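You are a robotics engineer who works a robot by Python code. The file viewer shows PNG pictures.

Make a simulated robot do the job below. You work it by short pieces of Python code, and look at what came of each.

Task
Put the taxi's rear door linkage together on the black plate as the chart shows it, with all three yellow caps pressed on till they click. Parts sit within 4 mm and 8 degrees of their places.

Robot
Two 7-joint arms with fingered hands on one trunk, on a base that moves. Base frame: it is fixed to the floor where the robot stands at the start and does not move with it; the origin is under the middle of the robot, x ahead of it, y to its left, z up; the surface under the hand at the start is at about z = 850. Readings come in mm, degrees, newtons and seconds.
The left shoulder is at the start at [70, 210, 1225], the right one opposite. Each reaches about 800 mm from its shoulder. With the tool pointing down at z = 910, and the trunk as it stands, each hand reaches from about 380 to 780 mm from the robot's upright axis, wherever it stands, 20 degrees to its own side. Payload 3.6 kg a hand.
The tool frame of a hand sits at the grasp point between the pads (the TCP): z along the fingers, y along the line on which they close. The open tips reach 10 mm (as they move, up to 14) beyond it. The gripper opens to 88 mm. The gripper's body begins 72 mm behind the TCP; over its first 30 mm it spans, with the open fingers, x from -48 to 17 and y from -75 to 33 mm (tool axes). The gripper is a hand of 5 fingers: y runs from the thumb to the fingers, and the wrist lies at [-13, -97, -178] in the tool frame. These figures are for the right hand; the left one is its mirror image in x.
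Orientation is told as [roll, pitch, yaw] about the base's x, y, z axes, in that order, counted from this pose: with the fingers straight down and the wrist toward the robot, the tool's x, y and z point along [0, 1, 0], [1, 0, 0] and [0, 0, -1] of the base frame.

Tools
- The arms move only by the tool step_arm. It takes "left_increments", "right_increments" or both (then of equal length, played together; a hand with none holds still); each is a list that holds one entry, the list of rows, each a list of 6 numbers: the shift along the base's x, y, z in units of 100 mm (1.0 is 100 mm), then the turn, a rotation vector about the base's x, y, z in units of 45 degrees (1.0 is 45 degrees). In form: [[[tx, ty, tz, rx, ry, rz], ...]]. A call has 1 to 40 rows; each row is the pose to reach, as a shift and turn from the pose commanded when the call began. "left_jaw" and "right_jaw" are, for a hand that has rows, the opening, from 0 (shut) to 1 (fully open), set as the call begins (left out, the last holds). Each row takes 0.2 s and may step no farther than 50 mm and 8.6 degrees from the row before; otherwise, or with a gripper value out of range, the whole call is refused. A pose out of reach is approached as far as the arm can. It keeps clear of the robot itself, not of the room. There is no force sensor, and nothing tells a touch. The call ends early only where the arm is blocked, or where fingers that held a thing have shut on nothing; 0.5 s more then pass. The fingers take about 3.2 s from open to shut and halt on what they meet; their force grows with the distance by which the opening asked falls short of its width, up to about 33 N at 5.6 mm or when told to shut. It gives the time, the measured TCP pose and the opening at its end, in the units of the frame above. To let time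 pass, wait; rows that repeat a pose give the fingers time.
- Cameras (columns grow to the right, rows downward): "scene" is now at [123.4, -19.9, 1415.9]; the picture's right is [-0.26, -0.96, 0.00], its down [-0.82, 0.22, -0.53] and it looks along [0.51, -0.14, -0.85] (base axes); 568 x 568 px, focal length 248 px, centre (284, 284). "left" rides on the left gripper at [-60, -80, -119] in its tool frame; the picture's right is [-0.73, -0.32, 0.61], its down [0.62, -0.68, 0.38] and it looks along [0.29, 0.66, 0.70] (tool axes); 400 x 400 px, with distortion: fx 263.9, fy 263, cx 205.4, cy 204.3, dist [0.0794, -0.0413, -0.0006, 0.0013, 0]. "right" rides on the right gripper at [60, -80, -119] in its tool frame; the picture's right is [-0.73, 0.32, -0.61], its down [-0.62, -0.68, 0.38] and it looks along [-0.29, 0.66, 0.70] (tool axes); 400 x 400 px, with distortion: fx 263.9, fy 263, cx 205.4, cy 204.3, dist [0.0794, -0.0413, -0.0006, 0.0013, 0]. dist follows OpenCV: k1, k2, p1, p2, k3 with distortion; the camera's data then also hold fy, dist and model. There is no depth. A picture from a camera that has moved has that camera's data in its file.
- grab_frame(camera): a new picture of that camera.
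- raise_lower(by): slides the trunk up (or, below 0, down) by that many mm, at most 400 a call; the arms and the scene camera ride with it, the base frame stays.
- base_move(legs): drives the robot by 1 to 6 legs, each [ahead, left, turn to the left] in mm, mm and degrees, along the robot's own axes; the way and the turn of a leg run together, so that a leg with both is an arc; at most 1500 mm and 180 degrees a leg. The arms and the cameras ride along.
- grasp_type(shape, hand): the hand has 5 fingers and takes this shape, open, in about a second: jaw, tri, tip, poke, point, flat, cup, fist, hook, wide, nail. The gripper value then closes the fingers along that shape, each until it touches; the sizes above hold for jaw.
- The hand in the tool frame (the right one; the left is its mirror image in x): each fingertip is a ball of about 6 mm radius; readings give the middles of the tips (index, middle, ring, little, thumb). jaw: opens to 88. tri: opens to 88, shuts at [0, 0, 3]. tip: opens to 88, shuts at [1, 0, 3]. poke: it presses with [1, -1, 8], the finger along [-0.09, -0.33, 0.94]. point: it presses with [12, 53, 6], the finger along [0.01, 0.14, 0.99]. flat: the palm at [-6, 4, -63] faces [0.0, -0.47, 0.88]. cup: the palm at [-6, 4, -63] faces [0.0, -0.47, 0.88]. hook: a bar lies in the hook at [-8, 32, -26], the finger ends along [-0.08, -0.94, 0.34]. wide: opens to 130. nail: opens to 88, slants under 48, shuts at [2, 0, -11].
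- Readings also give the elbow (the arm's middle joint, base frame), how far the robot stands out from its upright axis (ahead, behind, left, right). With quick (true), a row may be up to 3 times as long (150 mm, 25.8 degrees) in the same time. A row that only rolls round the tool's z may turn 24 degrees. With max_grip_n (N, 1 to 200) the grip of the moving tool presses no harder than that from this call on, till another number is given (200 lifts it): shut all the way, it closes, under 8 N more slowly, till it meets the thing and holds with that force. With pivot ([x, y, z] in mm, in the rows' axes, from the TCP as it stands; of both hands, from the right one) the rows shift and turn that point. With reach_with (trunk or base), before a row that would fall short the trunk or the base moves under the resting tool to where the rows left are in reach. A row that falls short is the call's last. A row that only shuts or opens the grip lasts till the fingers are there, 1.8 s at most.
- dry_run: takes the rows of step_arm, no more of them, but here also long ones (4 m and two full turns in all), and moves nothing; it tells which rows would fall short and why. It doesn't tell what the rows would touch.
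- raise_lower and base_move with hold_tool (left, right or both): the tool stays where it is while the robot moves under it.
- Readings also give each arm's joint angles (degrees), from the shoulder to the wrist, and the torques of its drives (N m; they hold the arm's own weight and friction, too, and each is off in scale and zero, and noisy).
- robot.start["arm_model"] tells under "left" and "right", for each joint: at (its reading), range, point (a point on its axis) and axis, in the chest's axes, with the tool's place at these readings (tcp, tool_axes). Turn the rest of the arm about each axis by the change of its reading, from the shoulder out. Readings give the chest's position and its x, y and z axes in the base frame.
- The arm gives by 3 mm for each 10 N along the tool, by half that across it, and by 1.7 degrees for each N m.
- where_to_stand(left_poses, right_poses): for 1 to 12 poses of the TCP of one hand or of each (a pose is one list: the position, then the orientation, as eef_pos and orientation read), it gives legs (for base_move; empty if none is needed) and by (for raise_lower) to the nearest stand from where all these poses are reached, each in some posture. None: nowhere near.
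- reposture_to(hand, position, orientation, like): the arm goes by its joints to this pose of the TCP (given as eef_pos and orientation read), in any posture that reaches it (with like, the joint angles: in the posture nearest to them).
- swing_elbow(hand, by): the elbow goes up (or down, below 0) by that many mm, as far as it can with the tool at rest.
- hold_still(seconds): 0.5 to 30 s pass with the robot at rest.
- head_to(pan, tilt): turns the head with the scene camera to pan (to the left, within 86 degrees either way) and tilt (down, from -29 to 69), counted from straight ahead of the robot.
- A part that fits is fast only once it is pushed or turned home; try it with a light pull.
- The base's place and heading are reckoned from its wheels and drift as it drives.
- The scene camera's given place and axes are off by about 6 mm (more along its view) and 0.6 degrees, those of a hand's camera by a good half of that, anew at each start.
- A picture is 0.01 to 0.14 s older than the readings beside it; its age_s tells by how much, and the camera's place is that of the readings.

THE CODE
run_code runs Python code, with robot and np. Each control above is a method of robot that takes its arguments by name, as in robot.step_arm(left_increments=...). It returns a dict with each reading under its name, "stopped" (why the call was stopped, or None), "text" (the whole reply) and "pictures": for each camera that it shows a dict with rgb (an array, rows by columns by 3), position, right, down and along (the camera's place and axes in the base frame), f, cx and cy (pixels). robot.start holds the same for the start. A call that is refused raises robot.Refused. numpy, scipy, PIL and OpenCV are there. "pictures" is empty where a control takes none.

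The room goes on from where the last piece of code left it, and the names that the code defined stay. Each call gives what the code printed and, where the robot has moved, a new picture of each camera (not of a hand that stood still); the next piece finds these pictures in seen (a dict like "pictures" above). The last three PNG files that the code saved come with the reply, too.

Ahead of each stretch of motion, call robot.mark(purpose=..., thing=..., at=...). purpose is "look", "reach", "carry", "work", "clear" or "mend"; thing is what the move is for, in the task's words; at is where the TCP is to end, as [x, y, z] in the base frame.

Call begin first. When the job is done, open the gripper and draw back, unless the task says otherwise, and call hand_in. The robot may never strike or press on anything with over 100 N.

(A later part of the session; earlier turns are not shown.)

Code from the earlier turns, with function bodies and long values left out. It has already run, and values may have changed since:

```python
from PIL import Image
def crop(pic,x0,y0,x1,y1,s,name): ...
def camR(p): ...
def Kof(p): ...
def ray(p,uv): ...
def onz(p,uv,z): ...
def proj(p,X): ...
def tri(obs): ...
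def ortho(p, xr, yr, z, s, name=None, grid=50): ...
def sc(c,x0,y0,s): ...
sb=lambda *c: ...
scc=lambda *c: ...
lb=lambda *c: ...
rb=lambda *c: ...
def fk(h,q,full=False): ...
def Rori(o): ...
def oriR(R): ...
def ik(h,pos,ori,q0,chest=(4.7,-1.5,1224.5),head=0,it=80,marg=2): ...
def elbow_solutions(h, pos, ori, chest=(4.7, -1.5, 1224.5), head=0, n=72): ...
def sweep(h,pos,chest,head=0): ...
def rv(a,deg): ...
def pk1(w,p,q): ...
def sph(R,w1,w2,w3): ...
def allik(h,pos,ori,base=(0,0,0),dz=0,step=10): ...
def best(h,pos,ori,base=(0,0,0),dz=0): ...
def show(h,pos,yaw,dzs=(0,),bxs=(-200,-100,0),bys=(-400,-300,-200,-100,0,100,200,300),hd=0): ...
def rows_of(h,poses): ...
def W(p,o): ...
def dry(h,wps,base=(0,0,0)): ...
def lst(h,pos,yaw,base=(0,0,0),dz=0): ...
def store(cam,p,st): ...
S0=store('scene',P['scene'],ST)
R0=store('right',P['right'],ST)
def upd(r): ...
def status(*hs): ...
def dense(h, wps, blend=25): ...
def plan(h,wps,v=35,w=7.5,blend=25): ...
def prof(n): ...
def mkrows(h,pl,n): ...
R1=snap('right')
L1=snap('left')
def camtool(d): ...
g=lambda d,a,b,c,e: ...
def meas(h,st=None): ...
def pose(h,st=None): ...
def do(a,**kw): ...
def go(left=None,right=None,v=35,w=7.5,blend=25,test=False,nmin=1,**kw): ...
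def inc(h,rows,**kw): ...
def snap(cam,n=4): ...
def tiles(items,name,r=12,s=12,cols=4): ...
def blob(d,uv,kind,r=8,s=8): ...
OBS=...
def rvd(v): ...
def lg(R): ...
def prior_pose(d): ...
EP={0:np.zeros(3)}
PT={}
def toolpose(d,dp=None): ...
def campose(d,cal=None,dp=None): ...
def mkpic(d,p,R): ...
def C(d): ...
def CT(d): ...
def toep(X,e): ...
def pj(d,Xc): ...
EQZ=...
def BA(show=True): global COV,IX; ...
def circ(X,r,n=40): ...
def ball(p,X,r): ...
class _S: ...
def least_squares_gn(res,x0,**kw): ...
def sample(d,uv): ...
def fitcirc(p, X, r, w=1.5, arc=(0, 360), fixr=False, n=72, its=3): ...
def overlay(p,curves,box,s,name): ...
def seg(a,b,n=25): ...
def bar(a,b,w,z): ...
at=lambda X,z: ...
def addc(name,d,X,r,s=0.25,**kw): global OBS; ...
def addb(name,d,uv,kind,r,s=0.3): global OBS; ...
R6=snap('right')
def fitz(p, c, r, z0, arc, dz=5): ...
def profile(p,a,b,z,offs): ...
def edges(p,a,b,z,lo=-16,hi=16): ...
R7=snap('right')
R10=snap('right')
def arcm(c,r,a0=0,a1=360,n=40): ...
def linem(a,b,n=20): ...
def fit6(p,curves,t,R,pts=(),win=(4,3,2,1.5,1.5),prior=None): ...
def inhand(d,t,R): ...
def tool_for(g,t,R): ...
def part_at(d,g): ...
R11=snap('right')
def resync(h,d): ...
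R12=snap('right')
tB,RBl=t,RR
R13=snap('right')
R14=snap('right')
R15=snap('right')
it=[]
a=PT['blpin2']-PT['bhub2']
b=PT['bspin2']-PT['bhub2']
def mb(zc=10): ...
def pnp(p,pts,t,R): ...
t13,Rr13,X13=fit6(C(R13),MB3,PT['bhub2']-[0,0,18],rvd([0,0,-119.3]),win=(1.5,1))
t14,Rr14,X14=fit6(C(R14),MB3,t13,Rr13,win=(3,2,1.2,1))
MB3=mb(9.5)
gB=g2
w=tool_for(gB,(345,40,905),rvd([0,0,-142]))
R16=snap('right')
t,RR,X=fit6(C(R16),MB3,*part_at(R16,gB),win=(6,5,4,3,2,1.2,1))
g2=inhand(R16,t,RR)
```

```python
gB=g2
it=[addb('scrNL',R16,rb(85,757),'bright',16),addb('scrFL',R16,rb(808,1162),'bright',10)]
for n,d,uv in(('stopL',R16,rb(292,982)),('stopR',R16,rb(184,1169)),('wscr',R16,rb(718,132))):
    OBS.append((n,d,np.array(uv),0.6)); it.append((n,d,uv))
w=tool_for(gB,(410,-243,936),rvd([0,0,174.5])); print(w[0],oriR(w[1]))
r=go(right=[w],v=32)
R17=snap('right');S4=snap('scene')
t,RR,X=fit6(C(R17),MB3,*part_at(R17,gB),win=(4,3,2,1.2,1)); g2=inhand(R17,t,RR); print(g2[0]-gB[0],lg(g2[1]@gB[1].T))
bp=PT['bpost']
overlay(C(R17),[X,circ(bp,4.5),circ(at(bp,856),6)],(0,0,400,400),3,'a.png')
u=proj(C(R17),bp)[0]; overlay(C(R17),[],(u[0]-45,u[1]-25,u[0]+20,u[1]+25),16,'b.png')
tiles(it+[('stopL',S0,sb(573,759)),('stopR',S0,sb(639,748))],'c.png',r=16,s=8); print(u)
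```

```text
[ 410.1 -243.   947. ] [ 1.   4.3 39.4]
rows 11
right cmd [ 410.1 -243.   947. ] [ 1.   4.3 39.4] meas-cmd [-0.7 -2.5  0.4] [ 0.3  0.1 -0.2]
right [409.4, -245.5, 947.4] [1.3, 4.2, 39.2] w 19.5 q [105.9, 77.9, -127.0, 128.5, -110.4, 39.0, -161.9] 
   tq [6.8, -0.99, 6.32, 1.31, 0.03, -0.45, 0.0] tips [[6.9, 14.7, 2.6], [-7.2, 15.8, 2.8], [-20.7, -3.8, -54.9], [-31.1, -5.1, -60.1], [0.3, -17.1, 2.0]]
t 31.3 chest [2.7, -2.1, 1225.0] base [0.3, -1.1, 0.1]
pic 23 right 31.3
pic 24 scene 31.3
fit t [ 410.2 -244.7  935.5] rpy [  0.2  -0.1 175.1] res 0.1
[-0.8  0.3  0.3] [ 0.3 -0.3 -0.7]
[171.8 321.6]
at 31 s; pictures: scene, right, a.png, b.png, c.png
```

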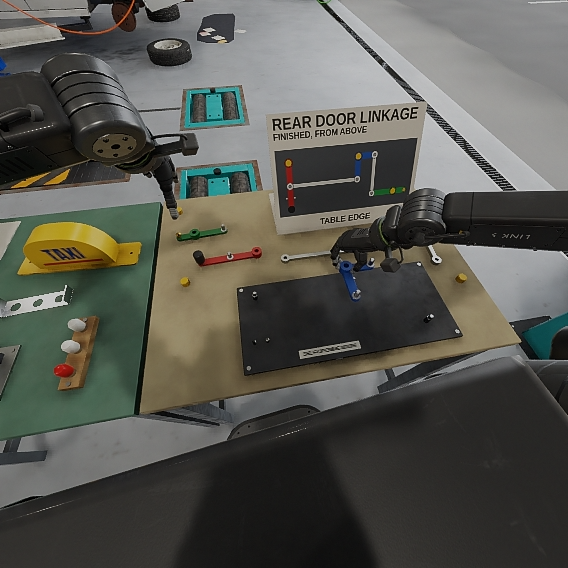

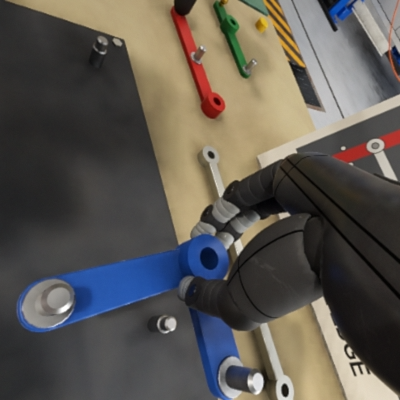

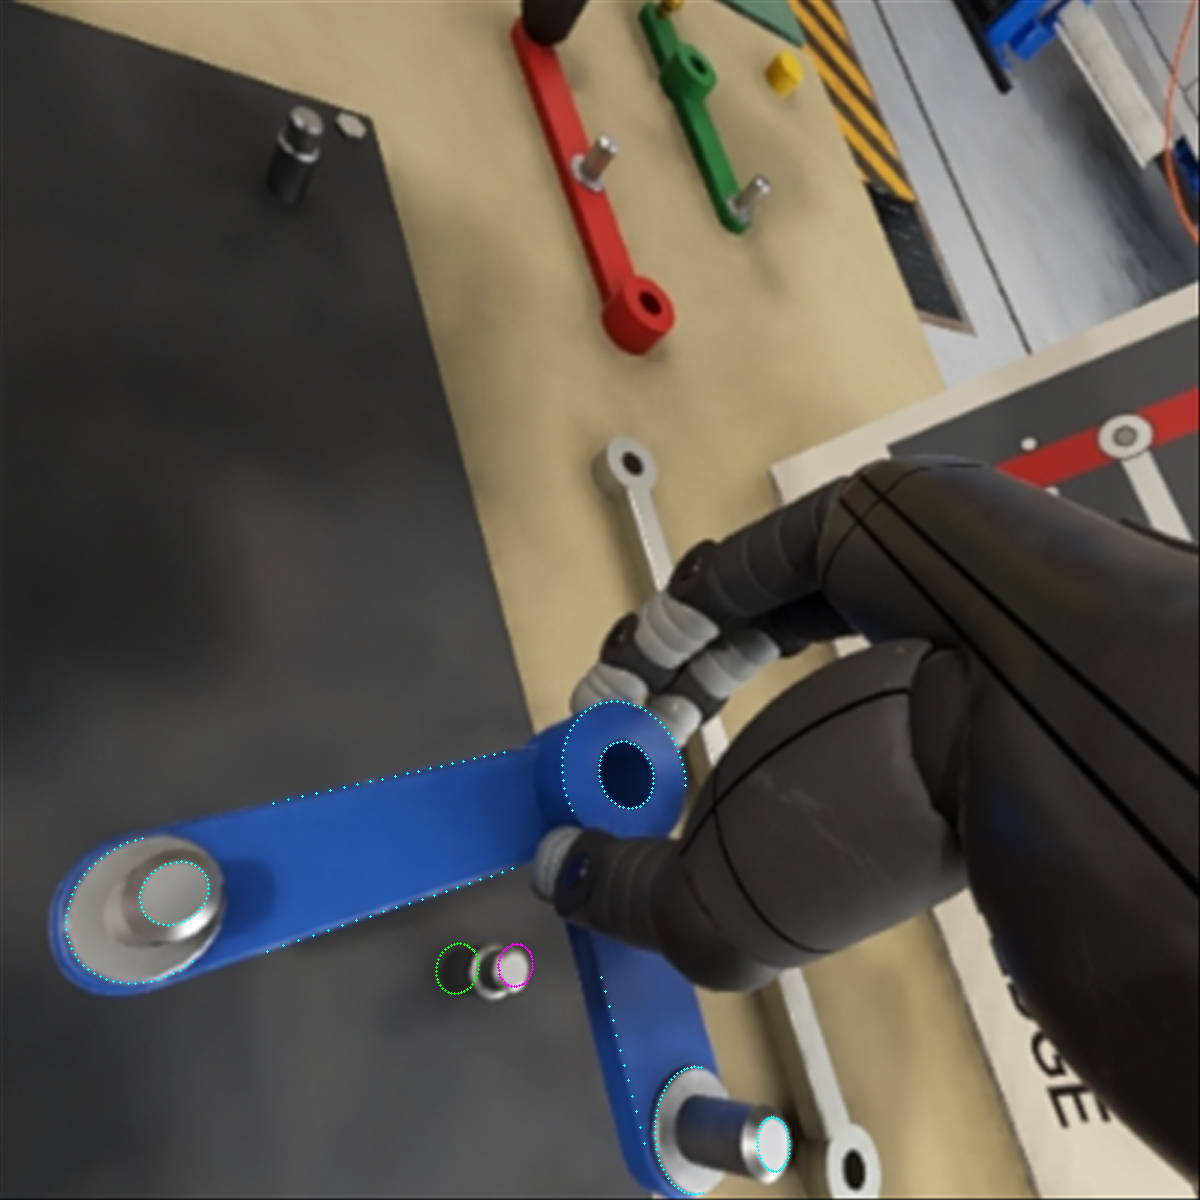

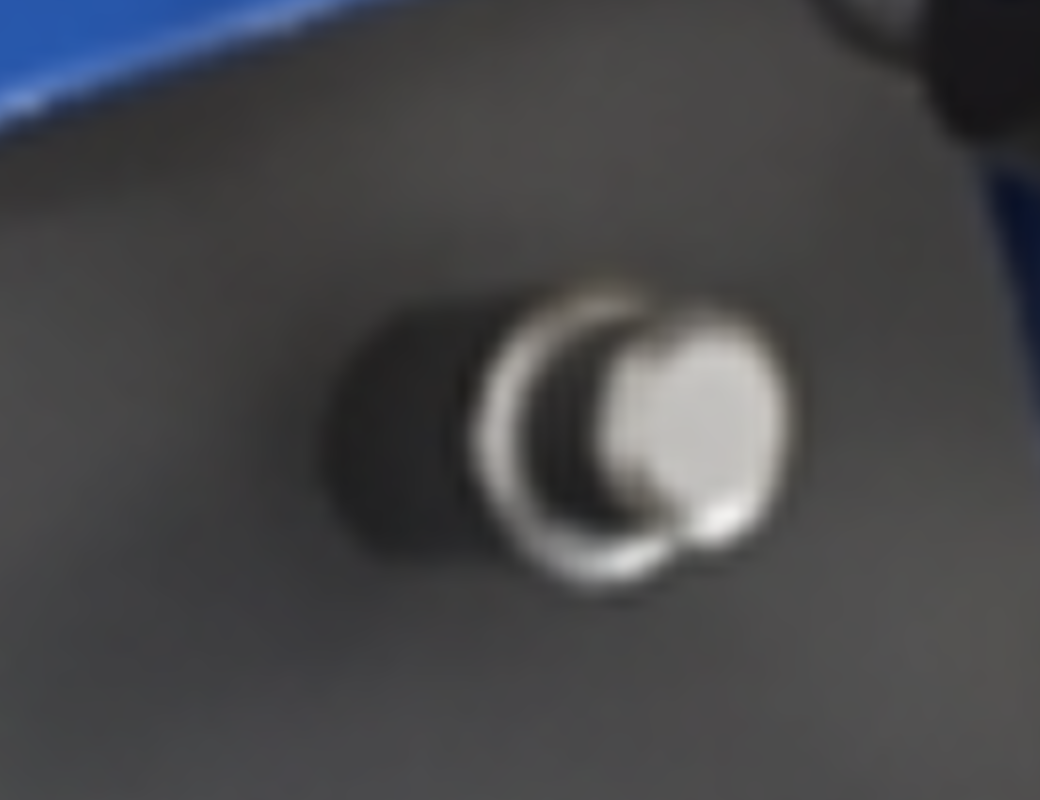

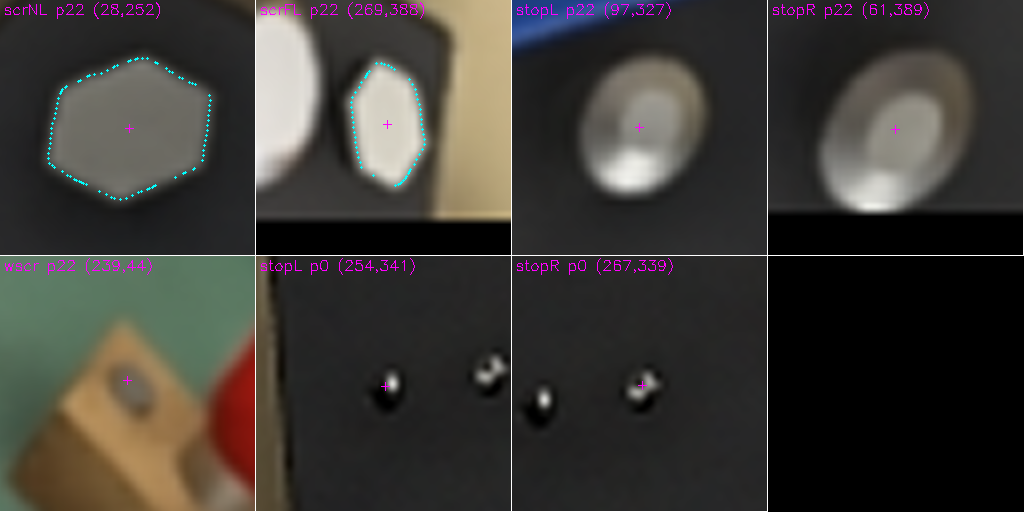

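```python
def addp(name,d,uv,s=0.5):
    global OBS; OBS=[o for o in OBS if not(o[0]==name and o[1] is d)]+[(name,d,np.array(uv,float),s)]; return (name,d,uv)
addp('wscr',R16,(239.6,45.0)); addp('stopL',R16,(98.1,326.5)); addp('stopR',R16,(62.3,389.5))
addp('stopL',S0,(254.3,340.6),0.7);addp('stopR',S0,(267.3,338.6),0.7)
it=[addp('bpost',R17,(u[0]-45+710/16,u[1]-25+420/16),0.3),addp('rpost',R17,rb(309,120)),addb('scrFL',R17,rb(350,125),'bright',8,0.5),addb('rhub',R17,rb(651,302),'dark',6),addb('ghub',R17,rb(695,64),'dark',5),
addb('llL',R17,rb(632,463),'dark',7),addb('llR',R17,rb(854,1170),'dark',9),addp('gpin',R17,rb(762,184)),addp('rpin',R17,rb(609,144)),addb('cap2',R17,rb(783,74),'yellow',11,0.6),addp('rpin',L1,lb(826,434)),addp('rpin',S0,sb(447,317))]
tiles(it,'a.png',r=12,s=12)
EQZ[-1].append('rpin'); EQZ.append(['stopL','stopR'])
BA()
```

```text
cost 33.4 dof 95
scene [-0.99  0.08  5.22 -0.28  0.2  -0.32] [1.84 2.73 2.24 0.23 0.16 0.14]
left [ 1.05 -0.9  -1.97 -0.    0.09  0.06] [1.94 1.81 2.43 0.22 0.23 0.21]
right [-0.17 -2.55  0.79  0.28  0.07  0.13] [1.51 1.16 1.78 0.12 0.14 0.1 ]
bhub [313.9 193.9 869.3] [0.8 0.8 2.5]
bhub2 [307.4 186.5 869.2] [0.8 0.8 2.5]
blpin [284.3 125.1 878.3] [0.7 0.7 2.5]
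blpin2 [270.9 121.3 878.3] [0.7 0.7 2.5]
bpost [ 409.5 -278.7  889. ] [0.8 0.8 2.5]
bspin2 [360.4 157.6 878.3] [0.9 0.8 2.5]
cap1 [527.  137.4 858.9] [1.3 1.  2.5]
cap2 [804.7 143.4 858.9] [2.4 1.7 2.5]
cap3 [ 350.5 -571.4  858.9] [2.2 2.7 2.5]
gball [692.3 146.  869.1] [2.7 1.7 3.5]
ghub [689.4  99.7 869.3] [1.5 1.2 2.5]
gpin [686.5  14.8 878.3] [1.5 1.2 2.4]
knob [581.1  91.5 895.3] [1.7 1.2 3. ]
llL [ 534.4 -135.8  864. ] [1.1 0.9 2.6]
llR [ 511.1 -384.5  864. ] [1.2 1.2 2.6]
rhub [574.7 -63.2 869.4] [1.1 1.  2.5]
rpin [577.6  11.9 878.2] [1.2 1.1 2.4]
rpost [431.3 -30.  889. ] [0.9 0.9 2.5]
scrFL [461.9   0.3 864.6] [1.  0.8 2.5]
scrFR [ 418.9 -483.5  864.6] [1.5 1.9 2.5]
scrNL [266.7  17.7 864.6] [0.7 0.8 2.5]
scrNR [ 224.  -466.7  864.6] [1.3 1.9 2.5]
slF [ 548.7 -563.5  864. ] [1.5 1.9 2.6]
stopL [317.2  -5.5 878.2] [2.5 1.2 9.6]
stopR [314.8 -34.2 878.2] [2.4 1.  9.6]
taxih [666.9 280.2 856.6] [5.  3.6 4.7]
wscr [330.3 380.3 869.4] [1.2 2.  2.7]
big []
at 31 s; pictures: a.png
```

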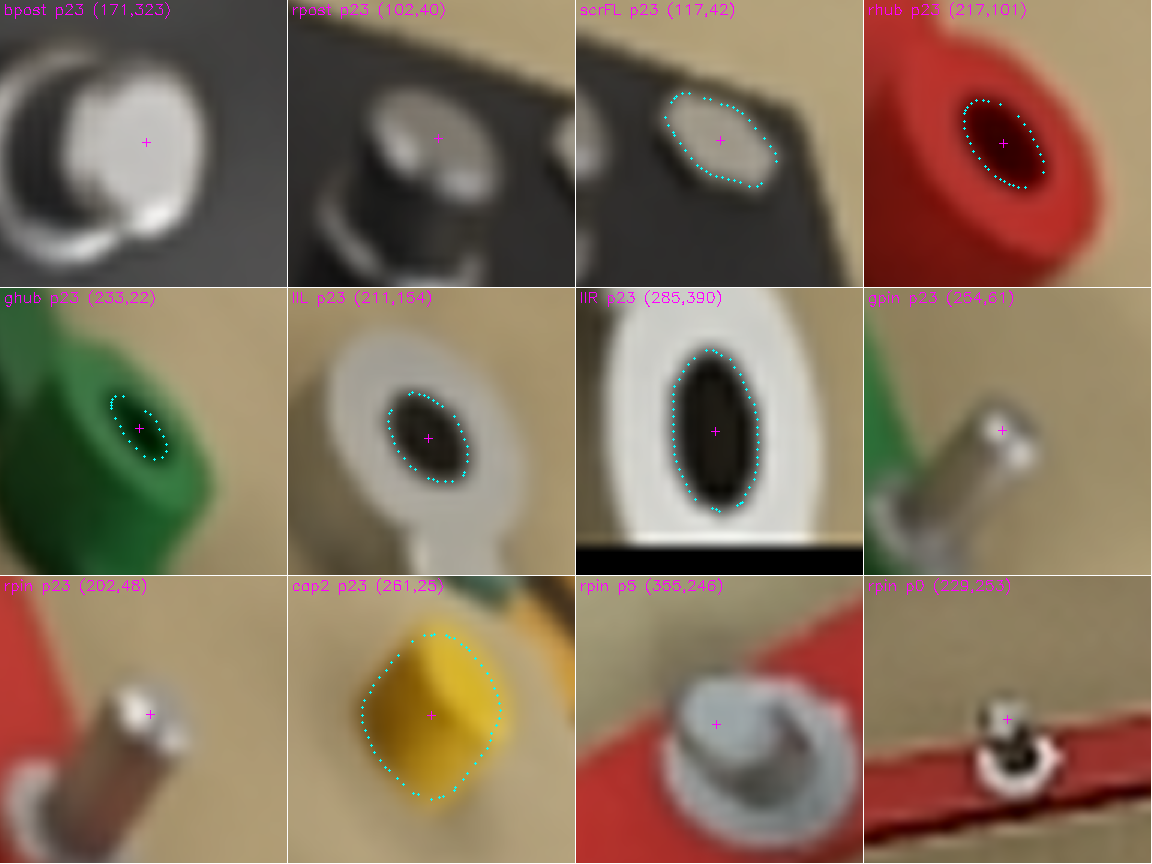

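```python
def cmd_for(d,w):
    # commanded pose that gives the actual pose w, from the offset seen at picture d
    p,R=toolpose(d); pc,Rc=d['cmd'][d['cam']]; return w[0]+(pc-p),(Rc@R.T)@w[1]
t,RR,X=fit6(C(R17),MB3,*part_at(R17,g2),win=(2,1.2,1)); gB=inhand(R17,t,RR); print(gB[0],toolpose(R17)[0])
bp=PT['bpost']; p=C(R17); print(onz(p,(u[0]-45+710/16,u[1]-25+420/16),889),fitcirc(p,at(bp,878),5.8,w=.7,arc=(90,300)))
RBf=rvd([0,0,175.0])
r=go(right=[cmd_for(R17,tool_for(gB,at(bp,905),RBf)),cmd_for(R17,tool_for(gB,at(bp,893),RBf))],v=16,blend=10)
R18=snap('right');S5=snap('scene')
t,RR,X=fit6(C(R18),MB3,*part_at(R18,gB),win=(3,2,1.2,1)); g2=inhand(R18,t,RR); print(g2[0]-gB[0],lg(g2[1]@gB[1].T))
overlay(C(R18),[X,circ(bp,4.5),np.r_[circ(at(bp,861),5.9),circ(at(bp,878),5.9)],np.array(list(PT.values()))],(0,0,400,400),3,'a.png')
```

```text
fit t [ 410.8 -245.2  935.5] rpy [  0.2  -0.1 175. ] res 0.1
[-1.4  1.1 11. ] [ 409.8 -244.4  946.6]
[ 409.6 -278.8  889. ] (array([ 409.1, -278.7,  878. ]), np.float64(5.4575169214535615), 0.07703709381560578)
rows 6
right cmd [ 408.8 -276.6  904.5] [ 1.1  4.1 39.4] meas-cmd [-0.2 -1.5 -0.7] [-0.   0.1 -0.1]
right [408.6, -278.1, 903.8] [1.2, 4.2, 39.3] w 19.5 q [100.7, 80.0, -129.3, 122.8, -109.8, 32.3, -170.1] 
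   tq [5.89, -1.24, 6.24, 1.3, 0.11, -0.58, 0.01] tips [[6.9, 14.7, 2.6], [-7.2, 15.8, 2.8], [-20.7, -3.8, -54.9], [-31.1, -5.1, -60.1], [0.3, -17.1, 2.0]]
t 33.2 chest [2.6, -2.2, 1225.0] base [0.3, -1.1, 0.1]
pic 25 right 33.2
pic 26 scene 33.2
fit t [ 409.1 -278.3  892.8] rpy [  0.1  -0.1 175. ] res 0.1
[ 0. -0.  0.] [-0.   0.1  0. ]
at 33 s; pictures: scene, right, a.png
```

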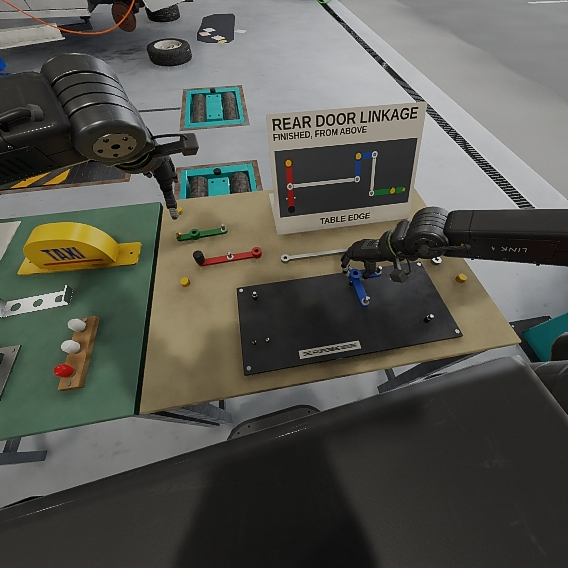

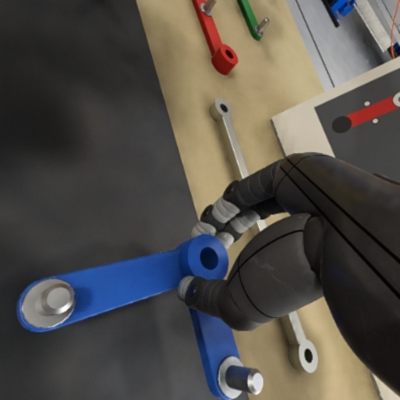

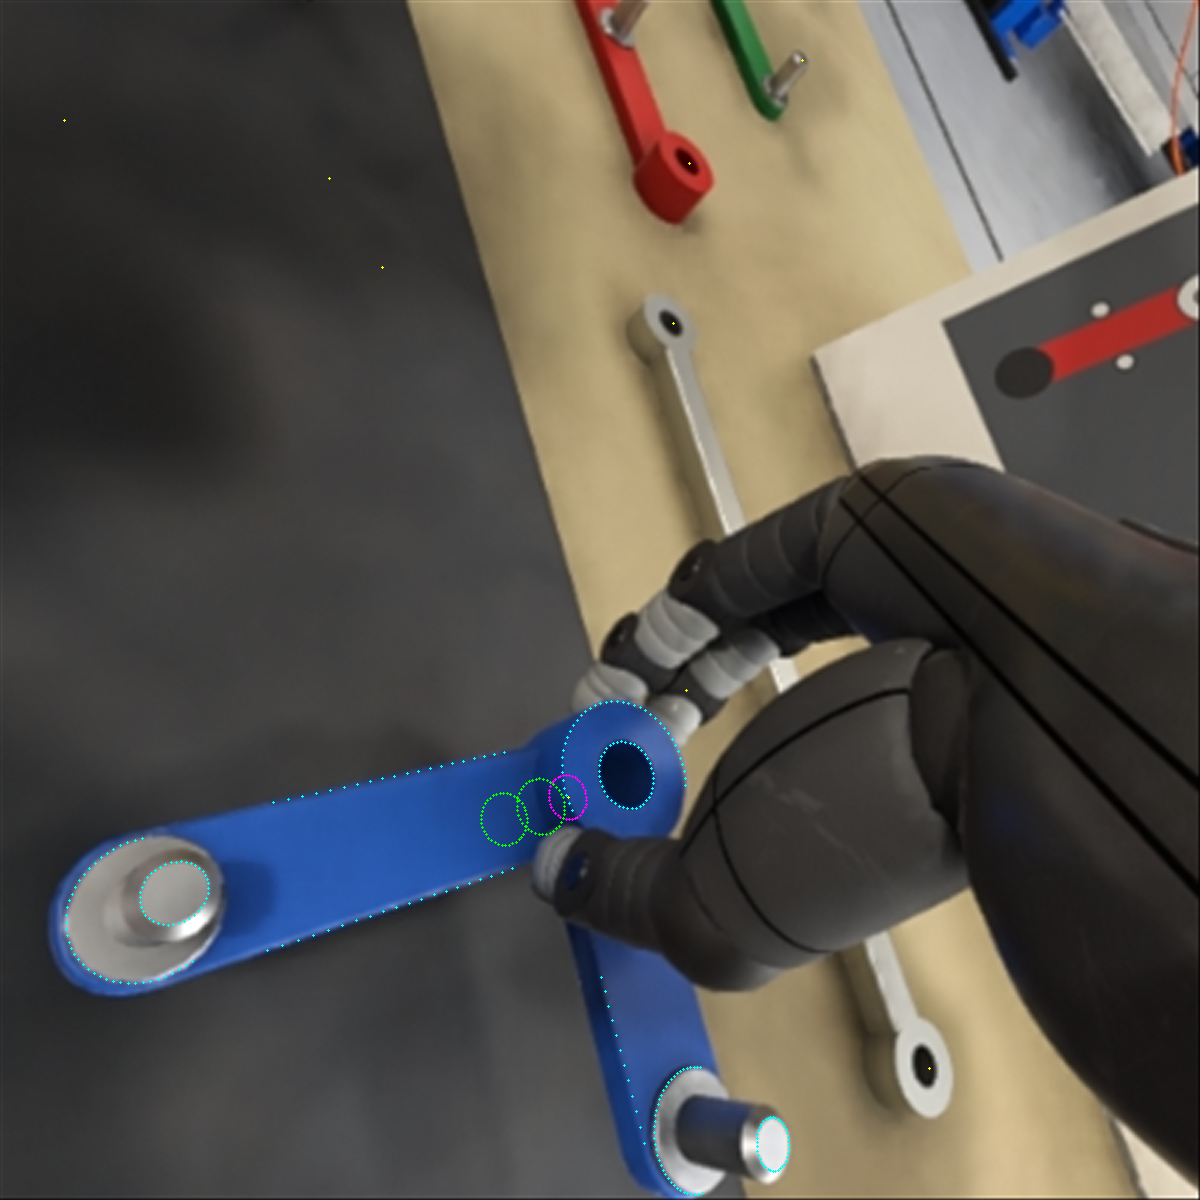

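```python
def pw(n,d): return toep(PT[n],EP.get(d['epoch'],np.zeros(3))) if d['epoch'] else PT[n]
def autob(d,lst):
    return [addb(n,d,proj(C(d),pw(n,d))[0],k,r) for n,k,r in lst]
it=autob(R18,[('rhub','dark',7),('llL','dark',8),('llR','dark',8)])
BA(show=['bpost'])
t,RR,X=fit6(C(R18),MB3,*part_at(R18,gB),win=(2,1.2,1)); gB=inhand(R18,t,RR); bp=PT['bpost']
r=go(right=[cmd_for(R18,tool_for(gB,at(bp,890),RBf)),cmd_for(R18,tool_for(gB,at(bp,866),RBf))],v=4,blend=0)
R19=snap('right');S6=snap('scene')
t,RR,X=fit6(C(R19),MB3[1:],*part_at(R19,gB),win=(4,3,2,1.2,1)); g2=inhand(R19,t,RR); print(g2[0]-gB[0],lg(g2[1]@gB[1].T))
overlay(C(R19),[X,circ(bp,3.5)],(0,130,330,400),3.6,'a.png')
```

```text
cost 36.7 dof 101
scene [-1.01  0.04  5.49 -0.29  0.2  -0.29] [1.83 2.71 2.22 0.22 0.16 0.13]
left [ 1.11 -0.91 -1.98  0.    0.1   0.07] [1.93 1.8  2.43 0.22 0.23 0.21]
right [ 0.09 -2.52  0.74  0.27  0.05  0.18] [1.5  1.15 1.78 0.11 0.14 0.1 ]
bpost [ 409.3 -278.6  889.1] [0.8 0.8 2.5]
big []
fit t [ 409.4 -278.8  893.3] rpy [  0.1  -0.1 175. ] res 0.1
rows 9
right cmd [ 408.7 -276.3  877.2] [ 1.1  4.  39.4] meas-cmd [-0.4 -0.5  0.1] [-0.3  0.1 -0.2]
right [408.3, -276.8, 877.3] [1.0, 4.2, 39.2] w 19.2 q [95.8, 77.0, -129.8, 120.1, -115.4, 27.7, -165.6] 
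   tq [6.38, -1.57, 6.51, 2.94, 0.32, -1.04, 0.1] tips [[6.9, 14.7, 2.6], [-7.2, 15.8, 2.8], [-20.7, -3.8, -54.9], [-31.1, -5.1, -60.1], [-0.8, -17.3, 2.3]]
t 36.2 chest [3.1, -2.0, 1224.7] base [0.3, -1.1, 0.1]
pic 27 right 36.2
pic 28 scene 36.2
fit t [ 409.1 -278.7  866.1] rpy [  0.   -0.1 176.5] res 0.1
[-0.3 -0.5 -0.2] [ 0.   0.  -1.6]
at 36 s; pictures: scene, right, a.png
```

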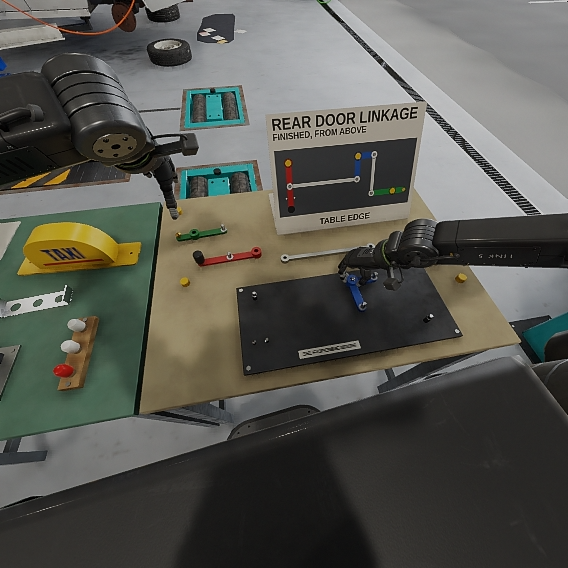

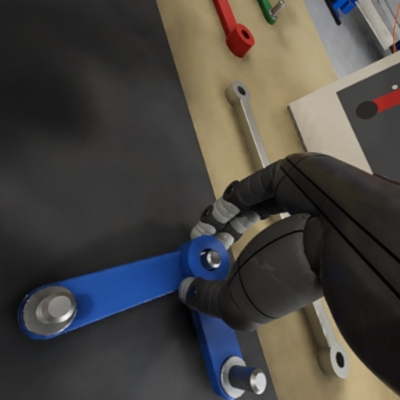

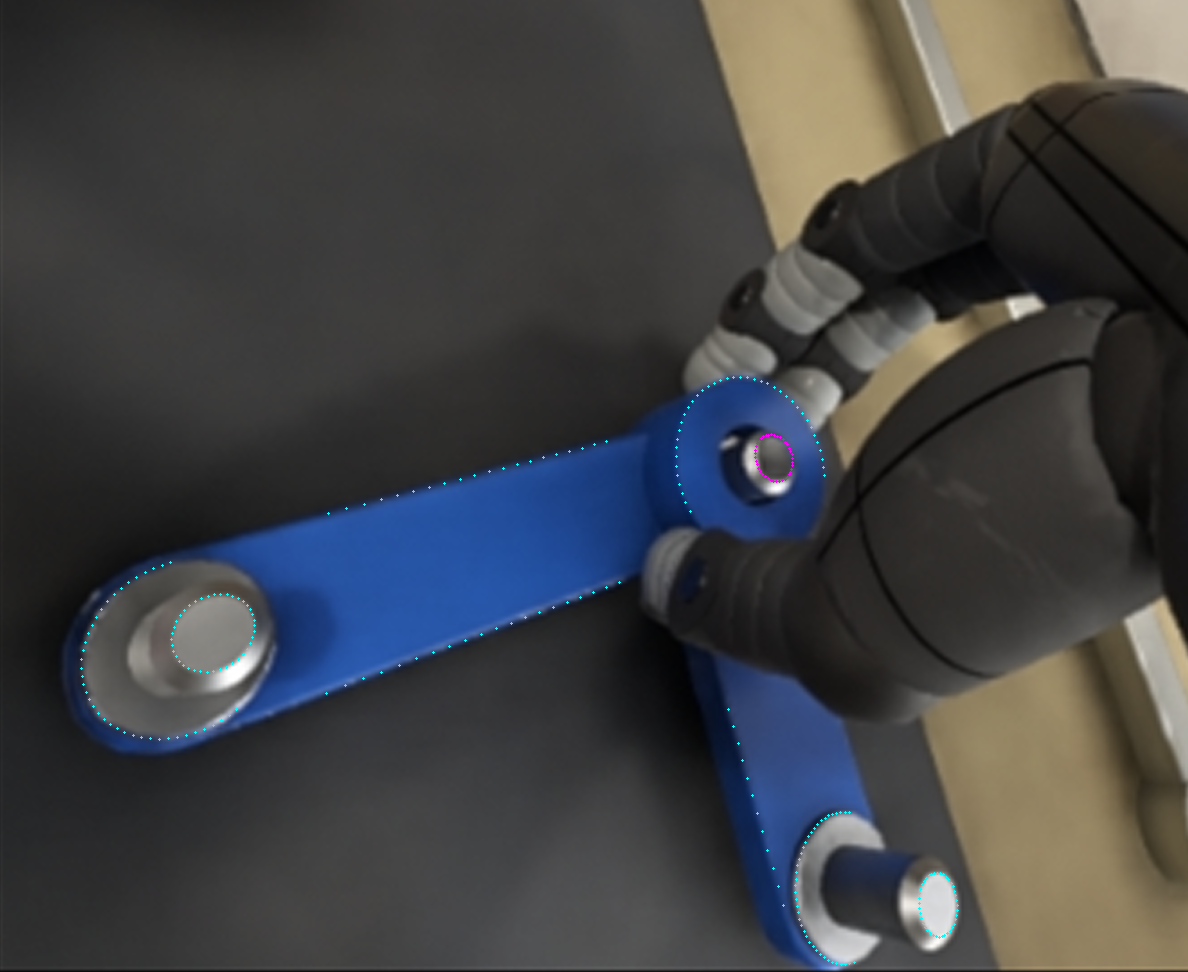

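```python
r=inc('right',[[-0.1,-0.3,-2,0,0,-0.7],[-0.2,-0.6,-4,0,0,-1.3],[-0.2,-0.6,-6,0,0,-1.3]])
R20=snap('right'); R20['contact']=True
t,RR,X=fit6(C(R20),MB3[1:],*part_at(R20,g2),win=(4,3,2,1.2,1)); g3=inhand(R20,t,RR); print(g3[0]-g2[0],lg(g3[1]@g2[1].T))
overlay(C(R20),[X,circ(bp,3.5)],(0,130,330,400),3.6,'a.png')
```

```text
right cmd [ 408.5 -276.9  871.2] [ 1.1  4.  38.1] meas-cmd [ 0.  -0.7  1.4] [-0.2  0.2 -0. ]
right [408.5, -277.6, 872.6] [1.1, 4.2, 38.1] w 18.8 q [94.6, 76.6, -129.4, 119.7, -117.9, 27.3, -162.6] 
   tq [5.77, -1.6, 5.97, 2.33, 0.3, -1.09, 0.1] tips [[8.8, 14.3, 3.1], [-9.0, 15.2, 2.7], [-20.7, -3.8, -54.9], [-31.1, -5.1, -60.1], [-0.8, -17.3, 2.3]]
t 37.1 chest [2.8, -1.7, 1224.8] base [0.3, -1.1, 0.1]
pic 29 right 37.1
fit t [ 409.2 -279.1  861.1] rpy [  0.2   0.1 173.9] res 0.12
[ 0.  -0.1 -0.1] [-0.2 -0.2  1.5]
at 37 s; pictures: scene, right, a.png
```

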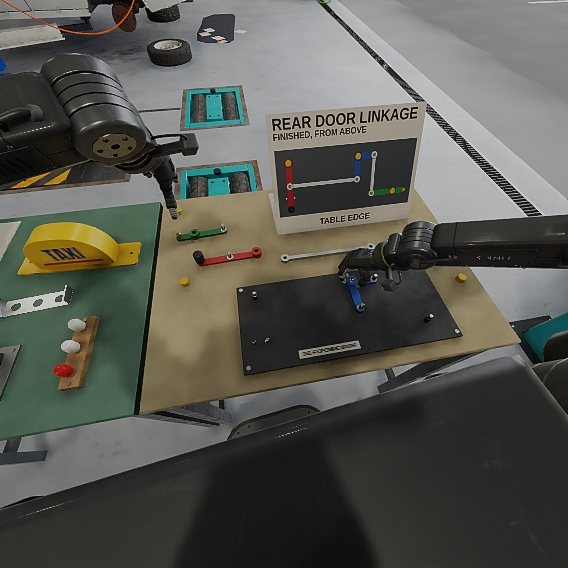

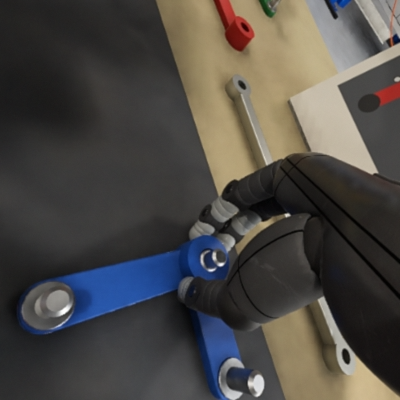

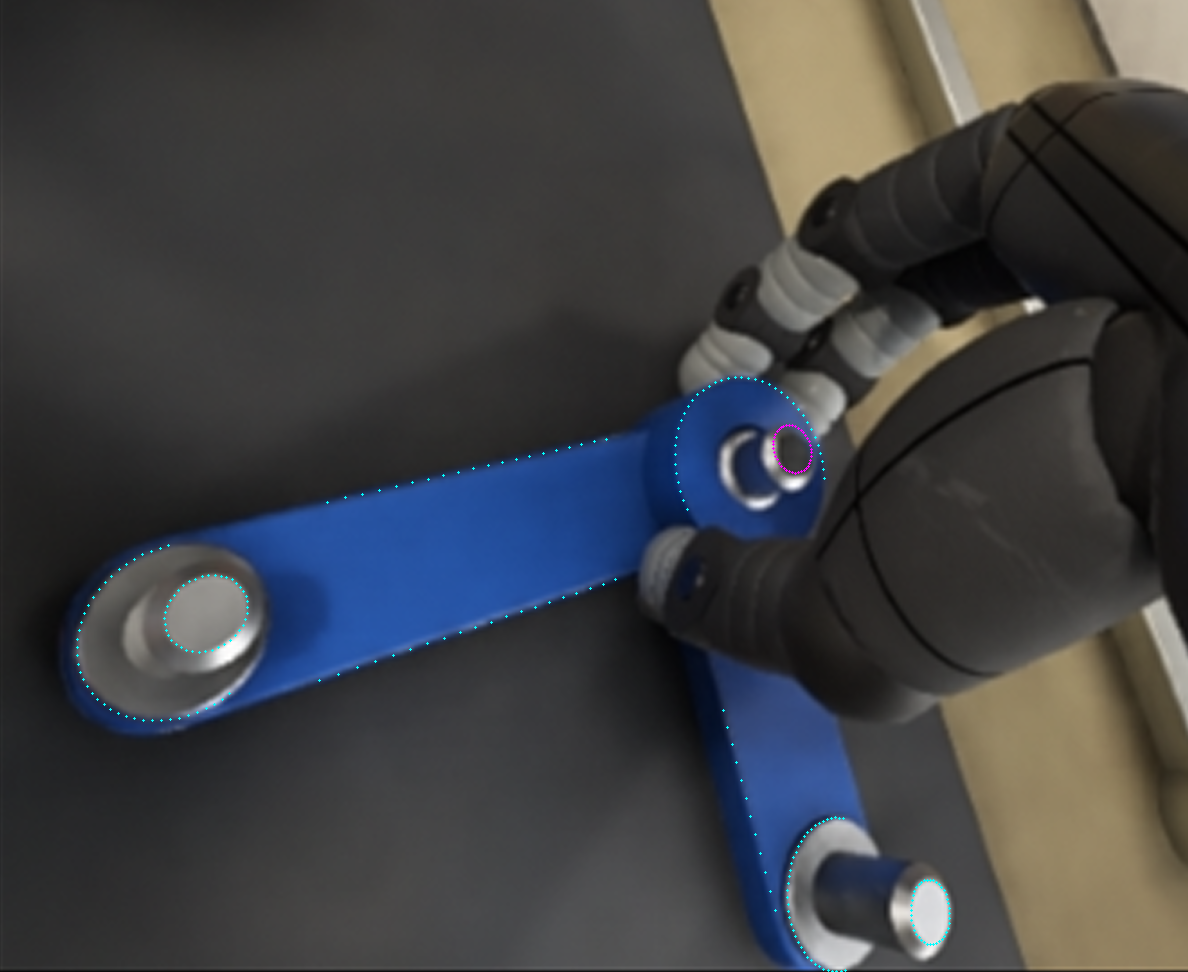

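```python
r=inc('right',[[0,0.2,0.7,0,0,0.8]])
R21=snap('right'); R21['contact']=True
t,RR,X=fit6(C(R21),MB3[1:],*part_at(R21,g3),win=(4,3,2,1.2,1))
robot.mark(purpose='clear',thing='blue crank',at=[409,-277,930])
r=inc('right',[[0,0,0]],right_jaw=0.48)
R22=snap('right')
t,RR,X=fit6(C(R22),MB3[1:],t,RR,win=(4,3,2,1.2,1))
overlay(C(R22),[X,circ(bp,3.5)],(0,130,330,400),3.6,'a.png')
```

```text
right cmd [ 408.5 -276.7  871.9] [ 1.1  4.  38.9] meas-cmd [-0.1 -0.7  0.8] [-0.4 -0.2 -0. ]
right [408.4, -277.4, 872.7] [0.7, 4.1, 38.9] w 18.8 q [94.7, 76.7, -129.5, 119.8, -117.8, 27.2, -163.5] 
   tq [5.75, -0.96, 5.99, 3.36, 0.42, -1.18, 0.14] tips [[8.8, 14.3, 3.1], [-9.0, 15.2, 2.7], [-20.7, -3.8, -54.9], [-31.1, -5.1, -60.1], [-0.5, -17.3, 2.3]]
t 37.8 chest [3.1, -1.9, 1224.7] base [0.3, -1.1, 0.1]
pic 30 right 37.8
fit t [ 409.4 -279.1  861.8] rpy [  0.3   0.1 173.9] res 0.1
right cmd [ 408.5 -276.7  871.9] [ 1.1  4.  38.9] meas-cmd [ 0.2 -0.2 -0.6] [-0.1 -0.2 -0. ]
right [408.7, -276.9, 871.3] [0.9, 3.9, 38.9] w 42.6 q [94.6, 76.6, -129.5, 119.7, -117.7, 26.9, -163.6] 
   tq [6.25, 0.18, 5.37, 1.41, 0.11, -0.41, -0.04] tips [[7.5, 26.8, 3.5], [-8.0, 26.8, 2.7], [-20.9, -5.1, -47.1], [-31.1, -7.2, -52.4], [0.5, -28.1, 2.9]]
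t 39.7 chest [2.2, -2.0, 1224.9] base [0.3, -1.1, 0.1]
pic 31 right 39.7
fit t [ 409.4 -279.2  861.1] rpy [  0.    0.3 173.9] res 0.1
at 40 s; pictures: scene, right, a.png
```

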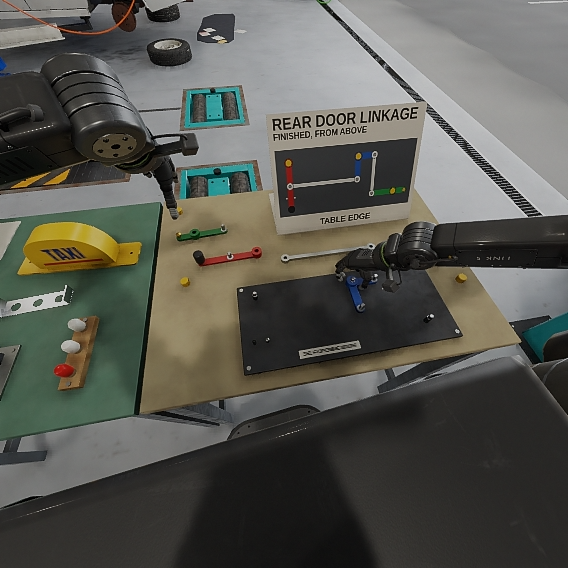

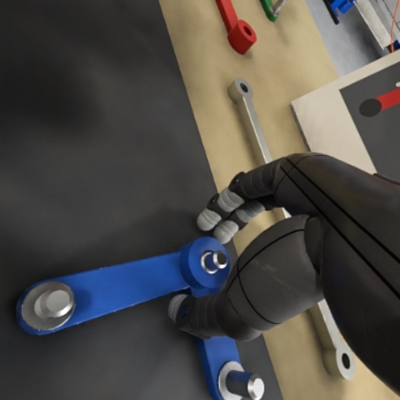

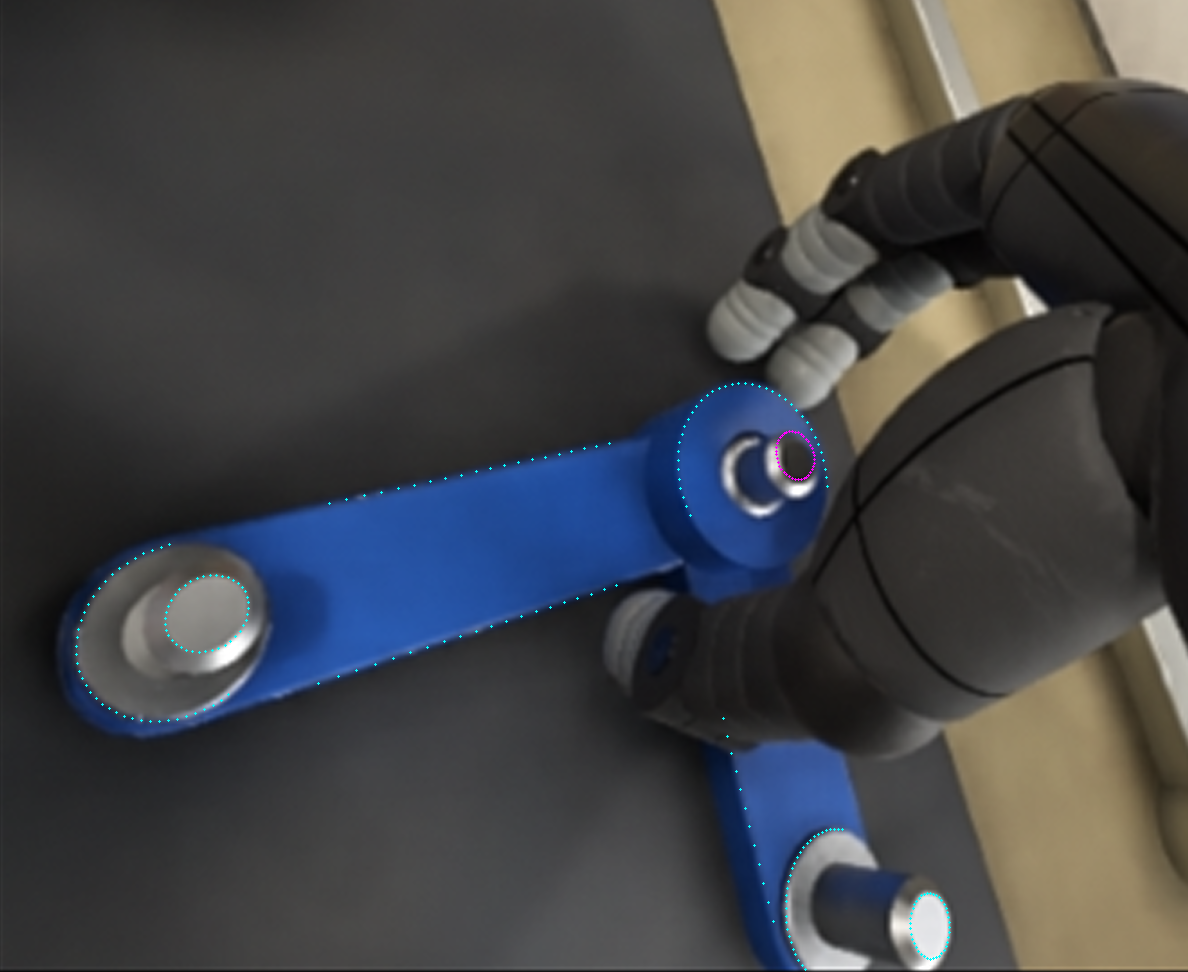

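```python
tBlue,RBlue=t,RR
def onx(p,uv,x):
    o,v=ray(p,uv); return o+v*(x-o[0])/v[0]
p=CT(R0)
print('open thumb IP',onx(p,rb(530,1003),7.5),'nail',onx(p,rb(472,1118),0),'index DIP',onx(p,rb(667,575),12),'PIP',onx(p,rb(718,546),13))
print('44 thumb IP',onx(p,rb(552,935),7.5),'index DIP',onx(p,rb(640,603),13),'PIP',onx(p,rb(706,547),14))
print('20 thumb IP',onx(p,rb(578,868),7.5))
Image.fromarray(np.hstack([overlay(C(R0),[],(130,160,290,390),4,None),overlay(C(L1),[],(120,150,280,380),4,None)])).save('a.png')
overlay(C(S0),[],(130,125,210,230),10,'b.png')
overlay(C(R1),[],(295,0,400,65),10,'c.png')
p=C(L1); print(fitcirc(p,at(PT['knob'],893.5),11,arc=(-60,150)),fitcirc(p,at(PT['cap1'],866),11))
```

```text
open thumb IP [  7.5 -46.5 -19.7] nail [  0.  -57.5  -2.2] index DIP [ 12.   38.8 -15.9] PIP [ 13.   34.8 -33.3]
44 thumb IP [  7.5 -37.1 -18.5] index DIP [ 13.   31.8 -11.5] PIP [ 14.   35.2 -30.9]
20 thumb IP [  7.5 -26.6 -18.4]
(array([581.5,  90.6, 893.5]), np.float64(12.779626417507588), 0.11156179914869604) (array([526.7, 136.4, 866. ]), np.float64(10.801221760507568), 0.0966714159419583)
at 40 s; pictures: a.png, b.png, c.png
```

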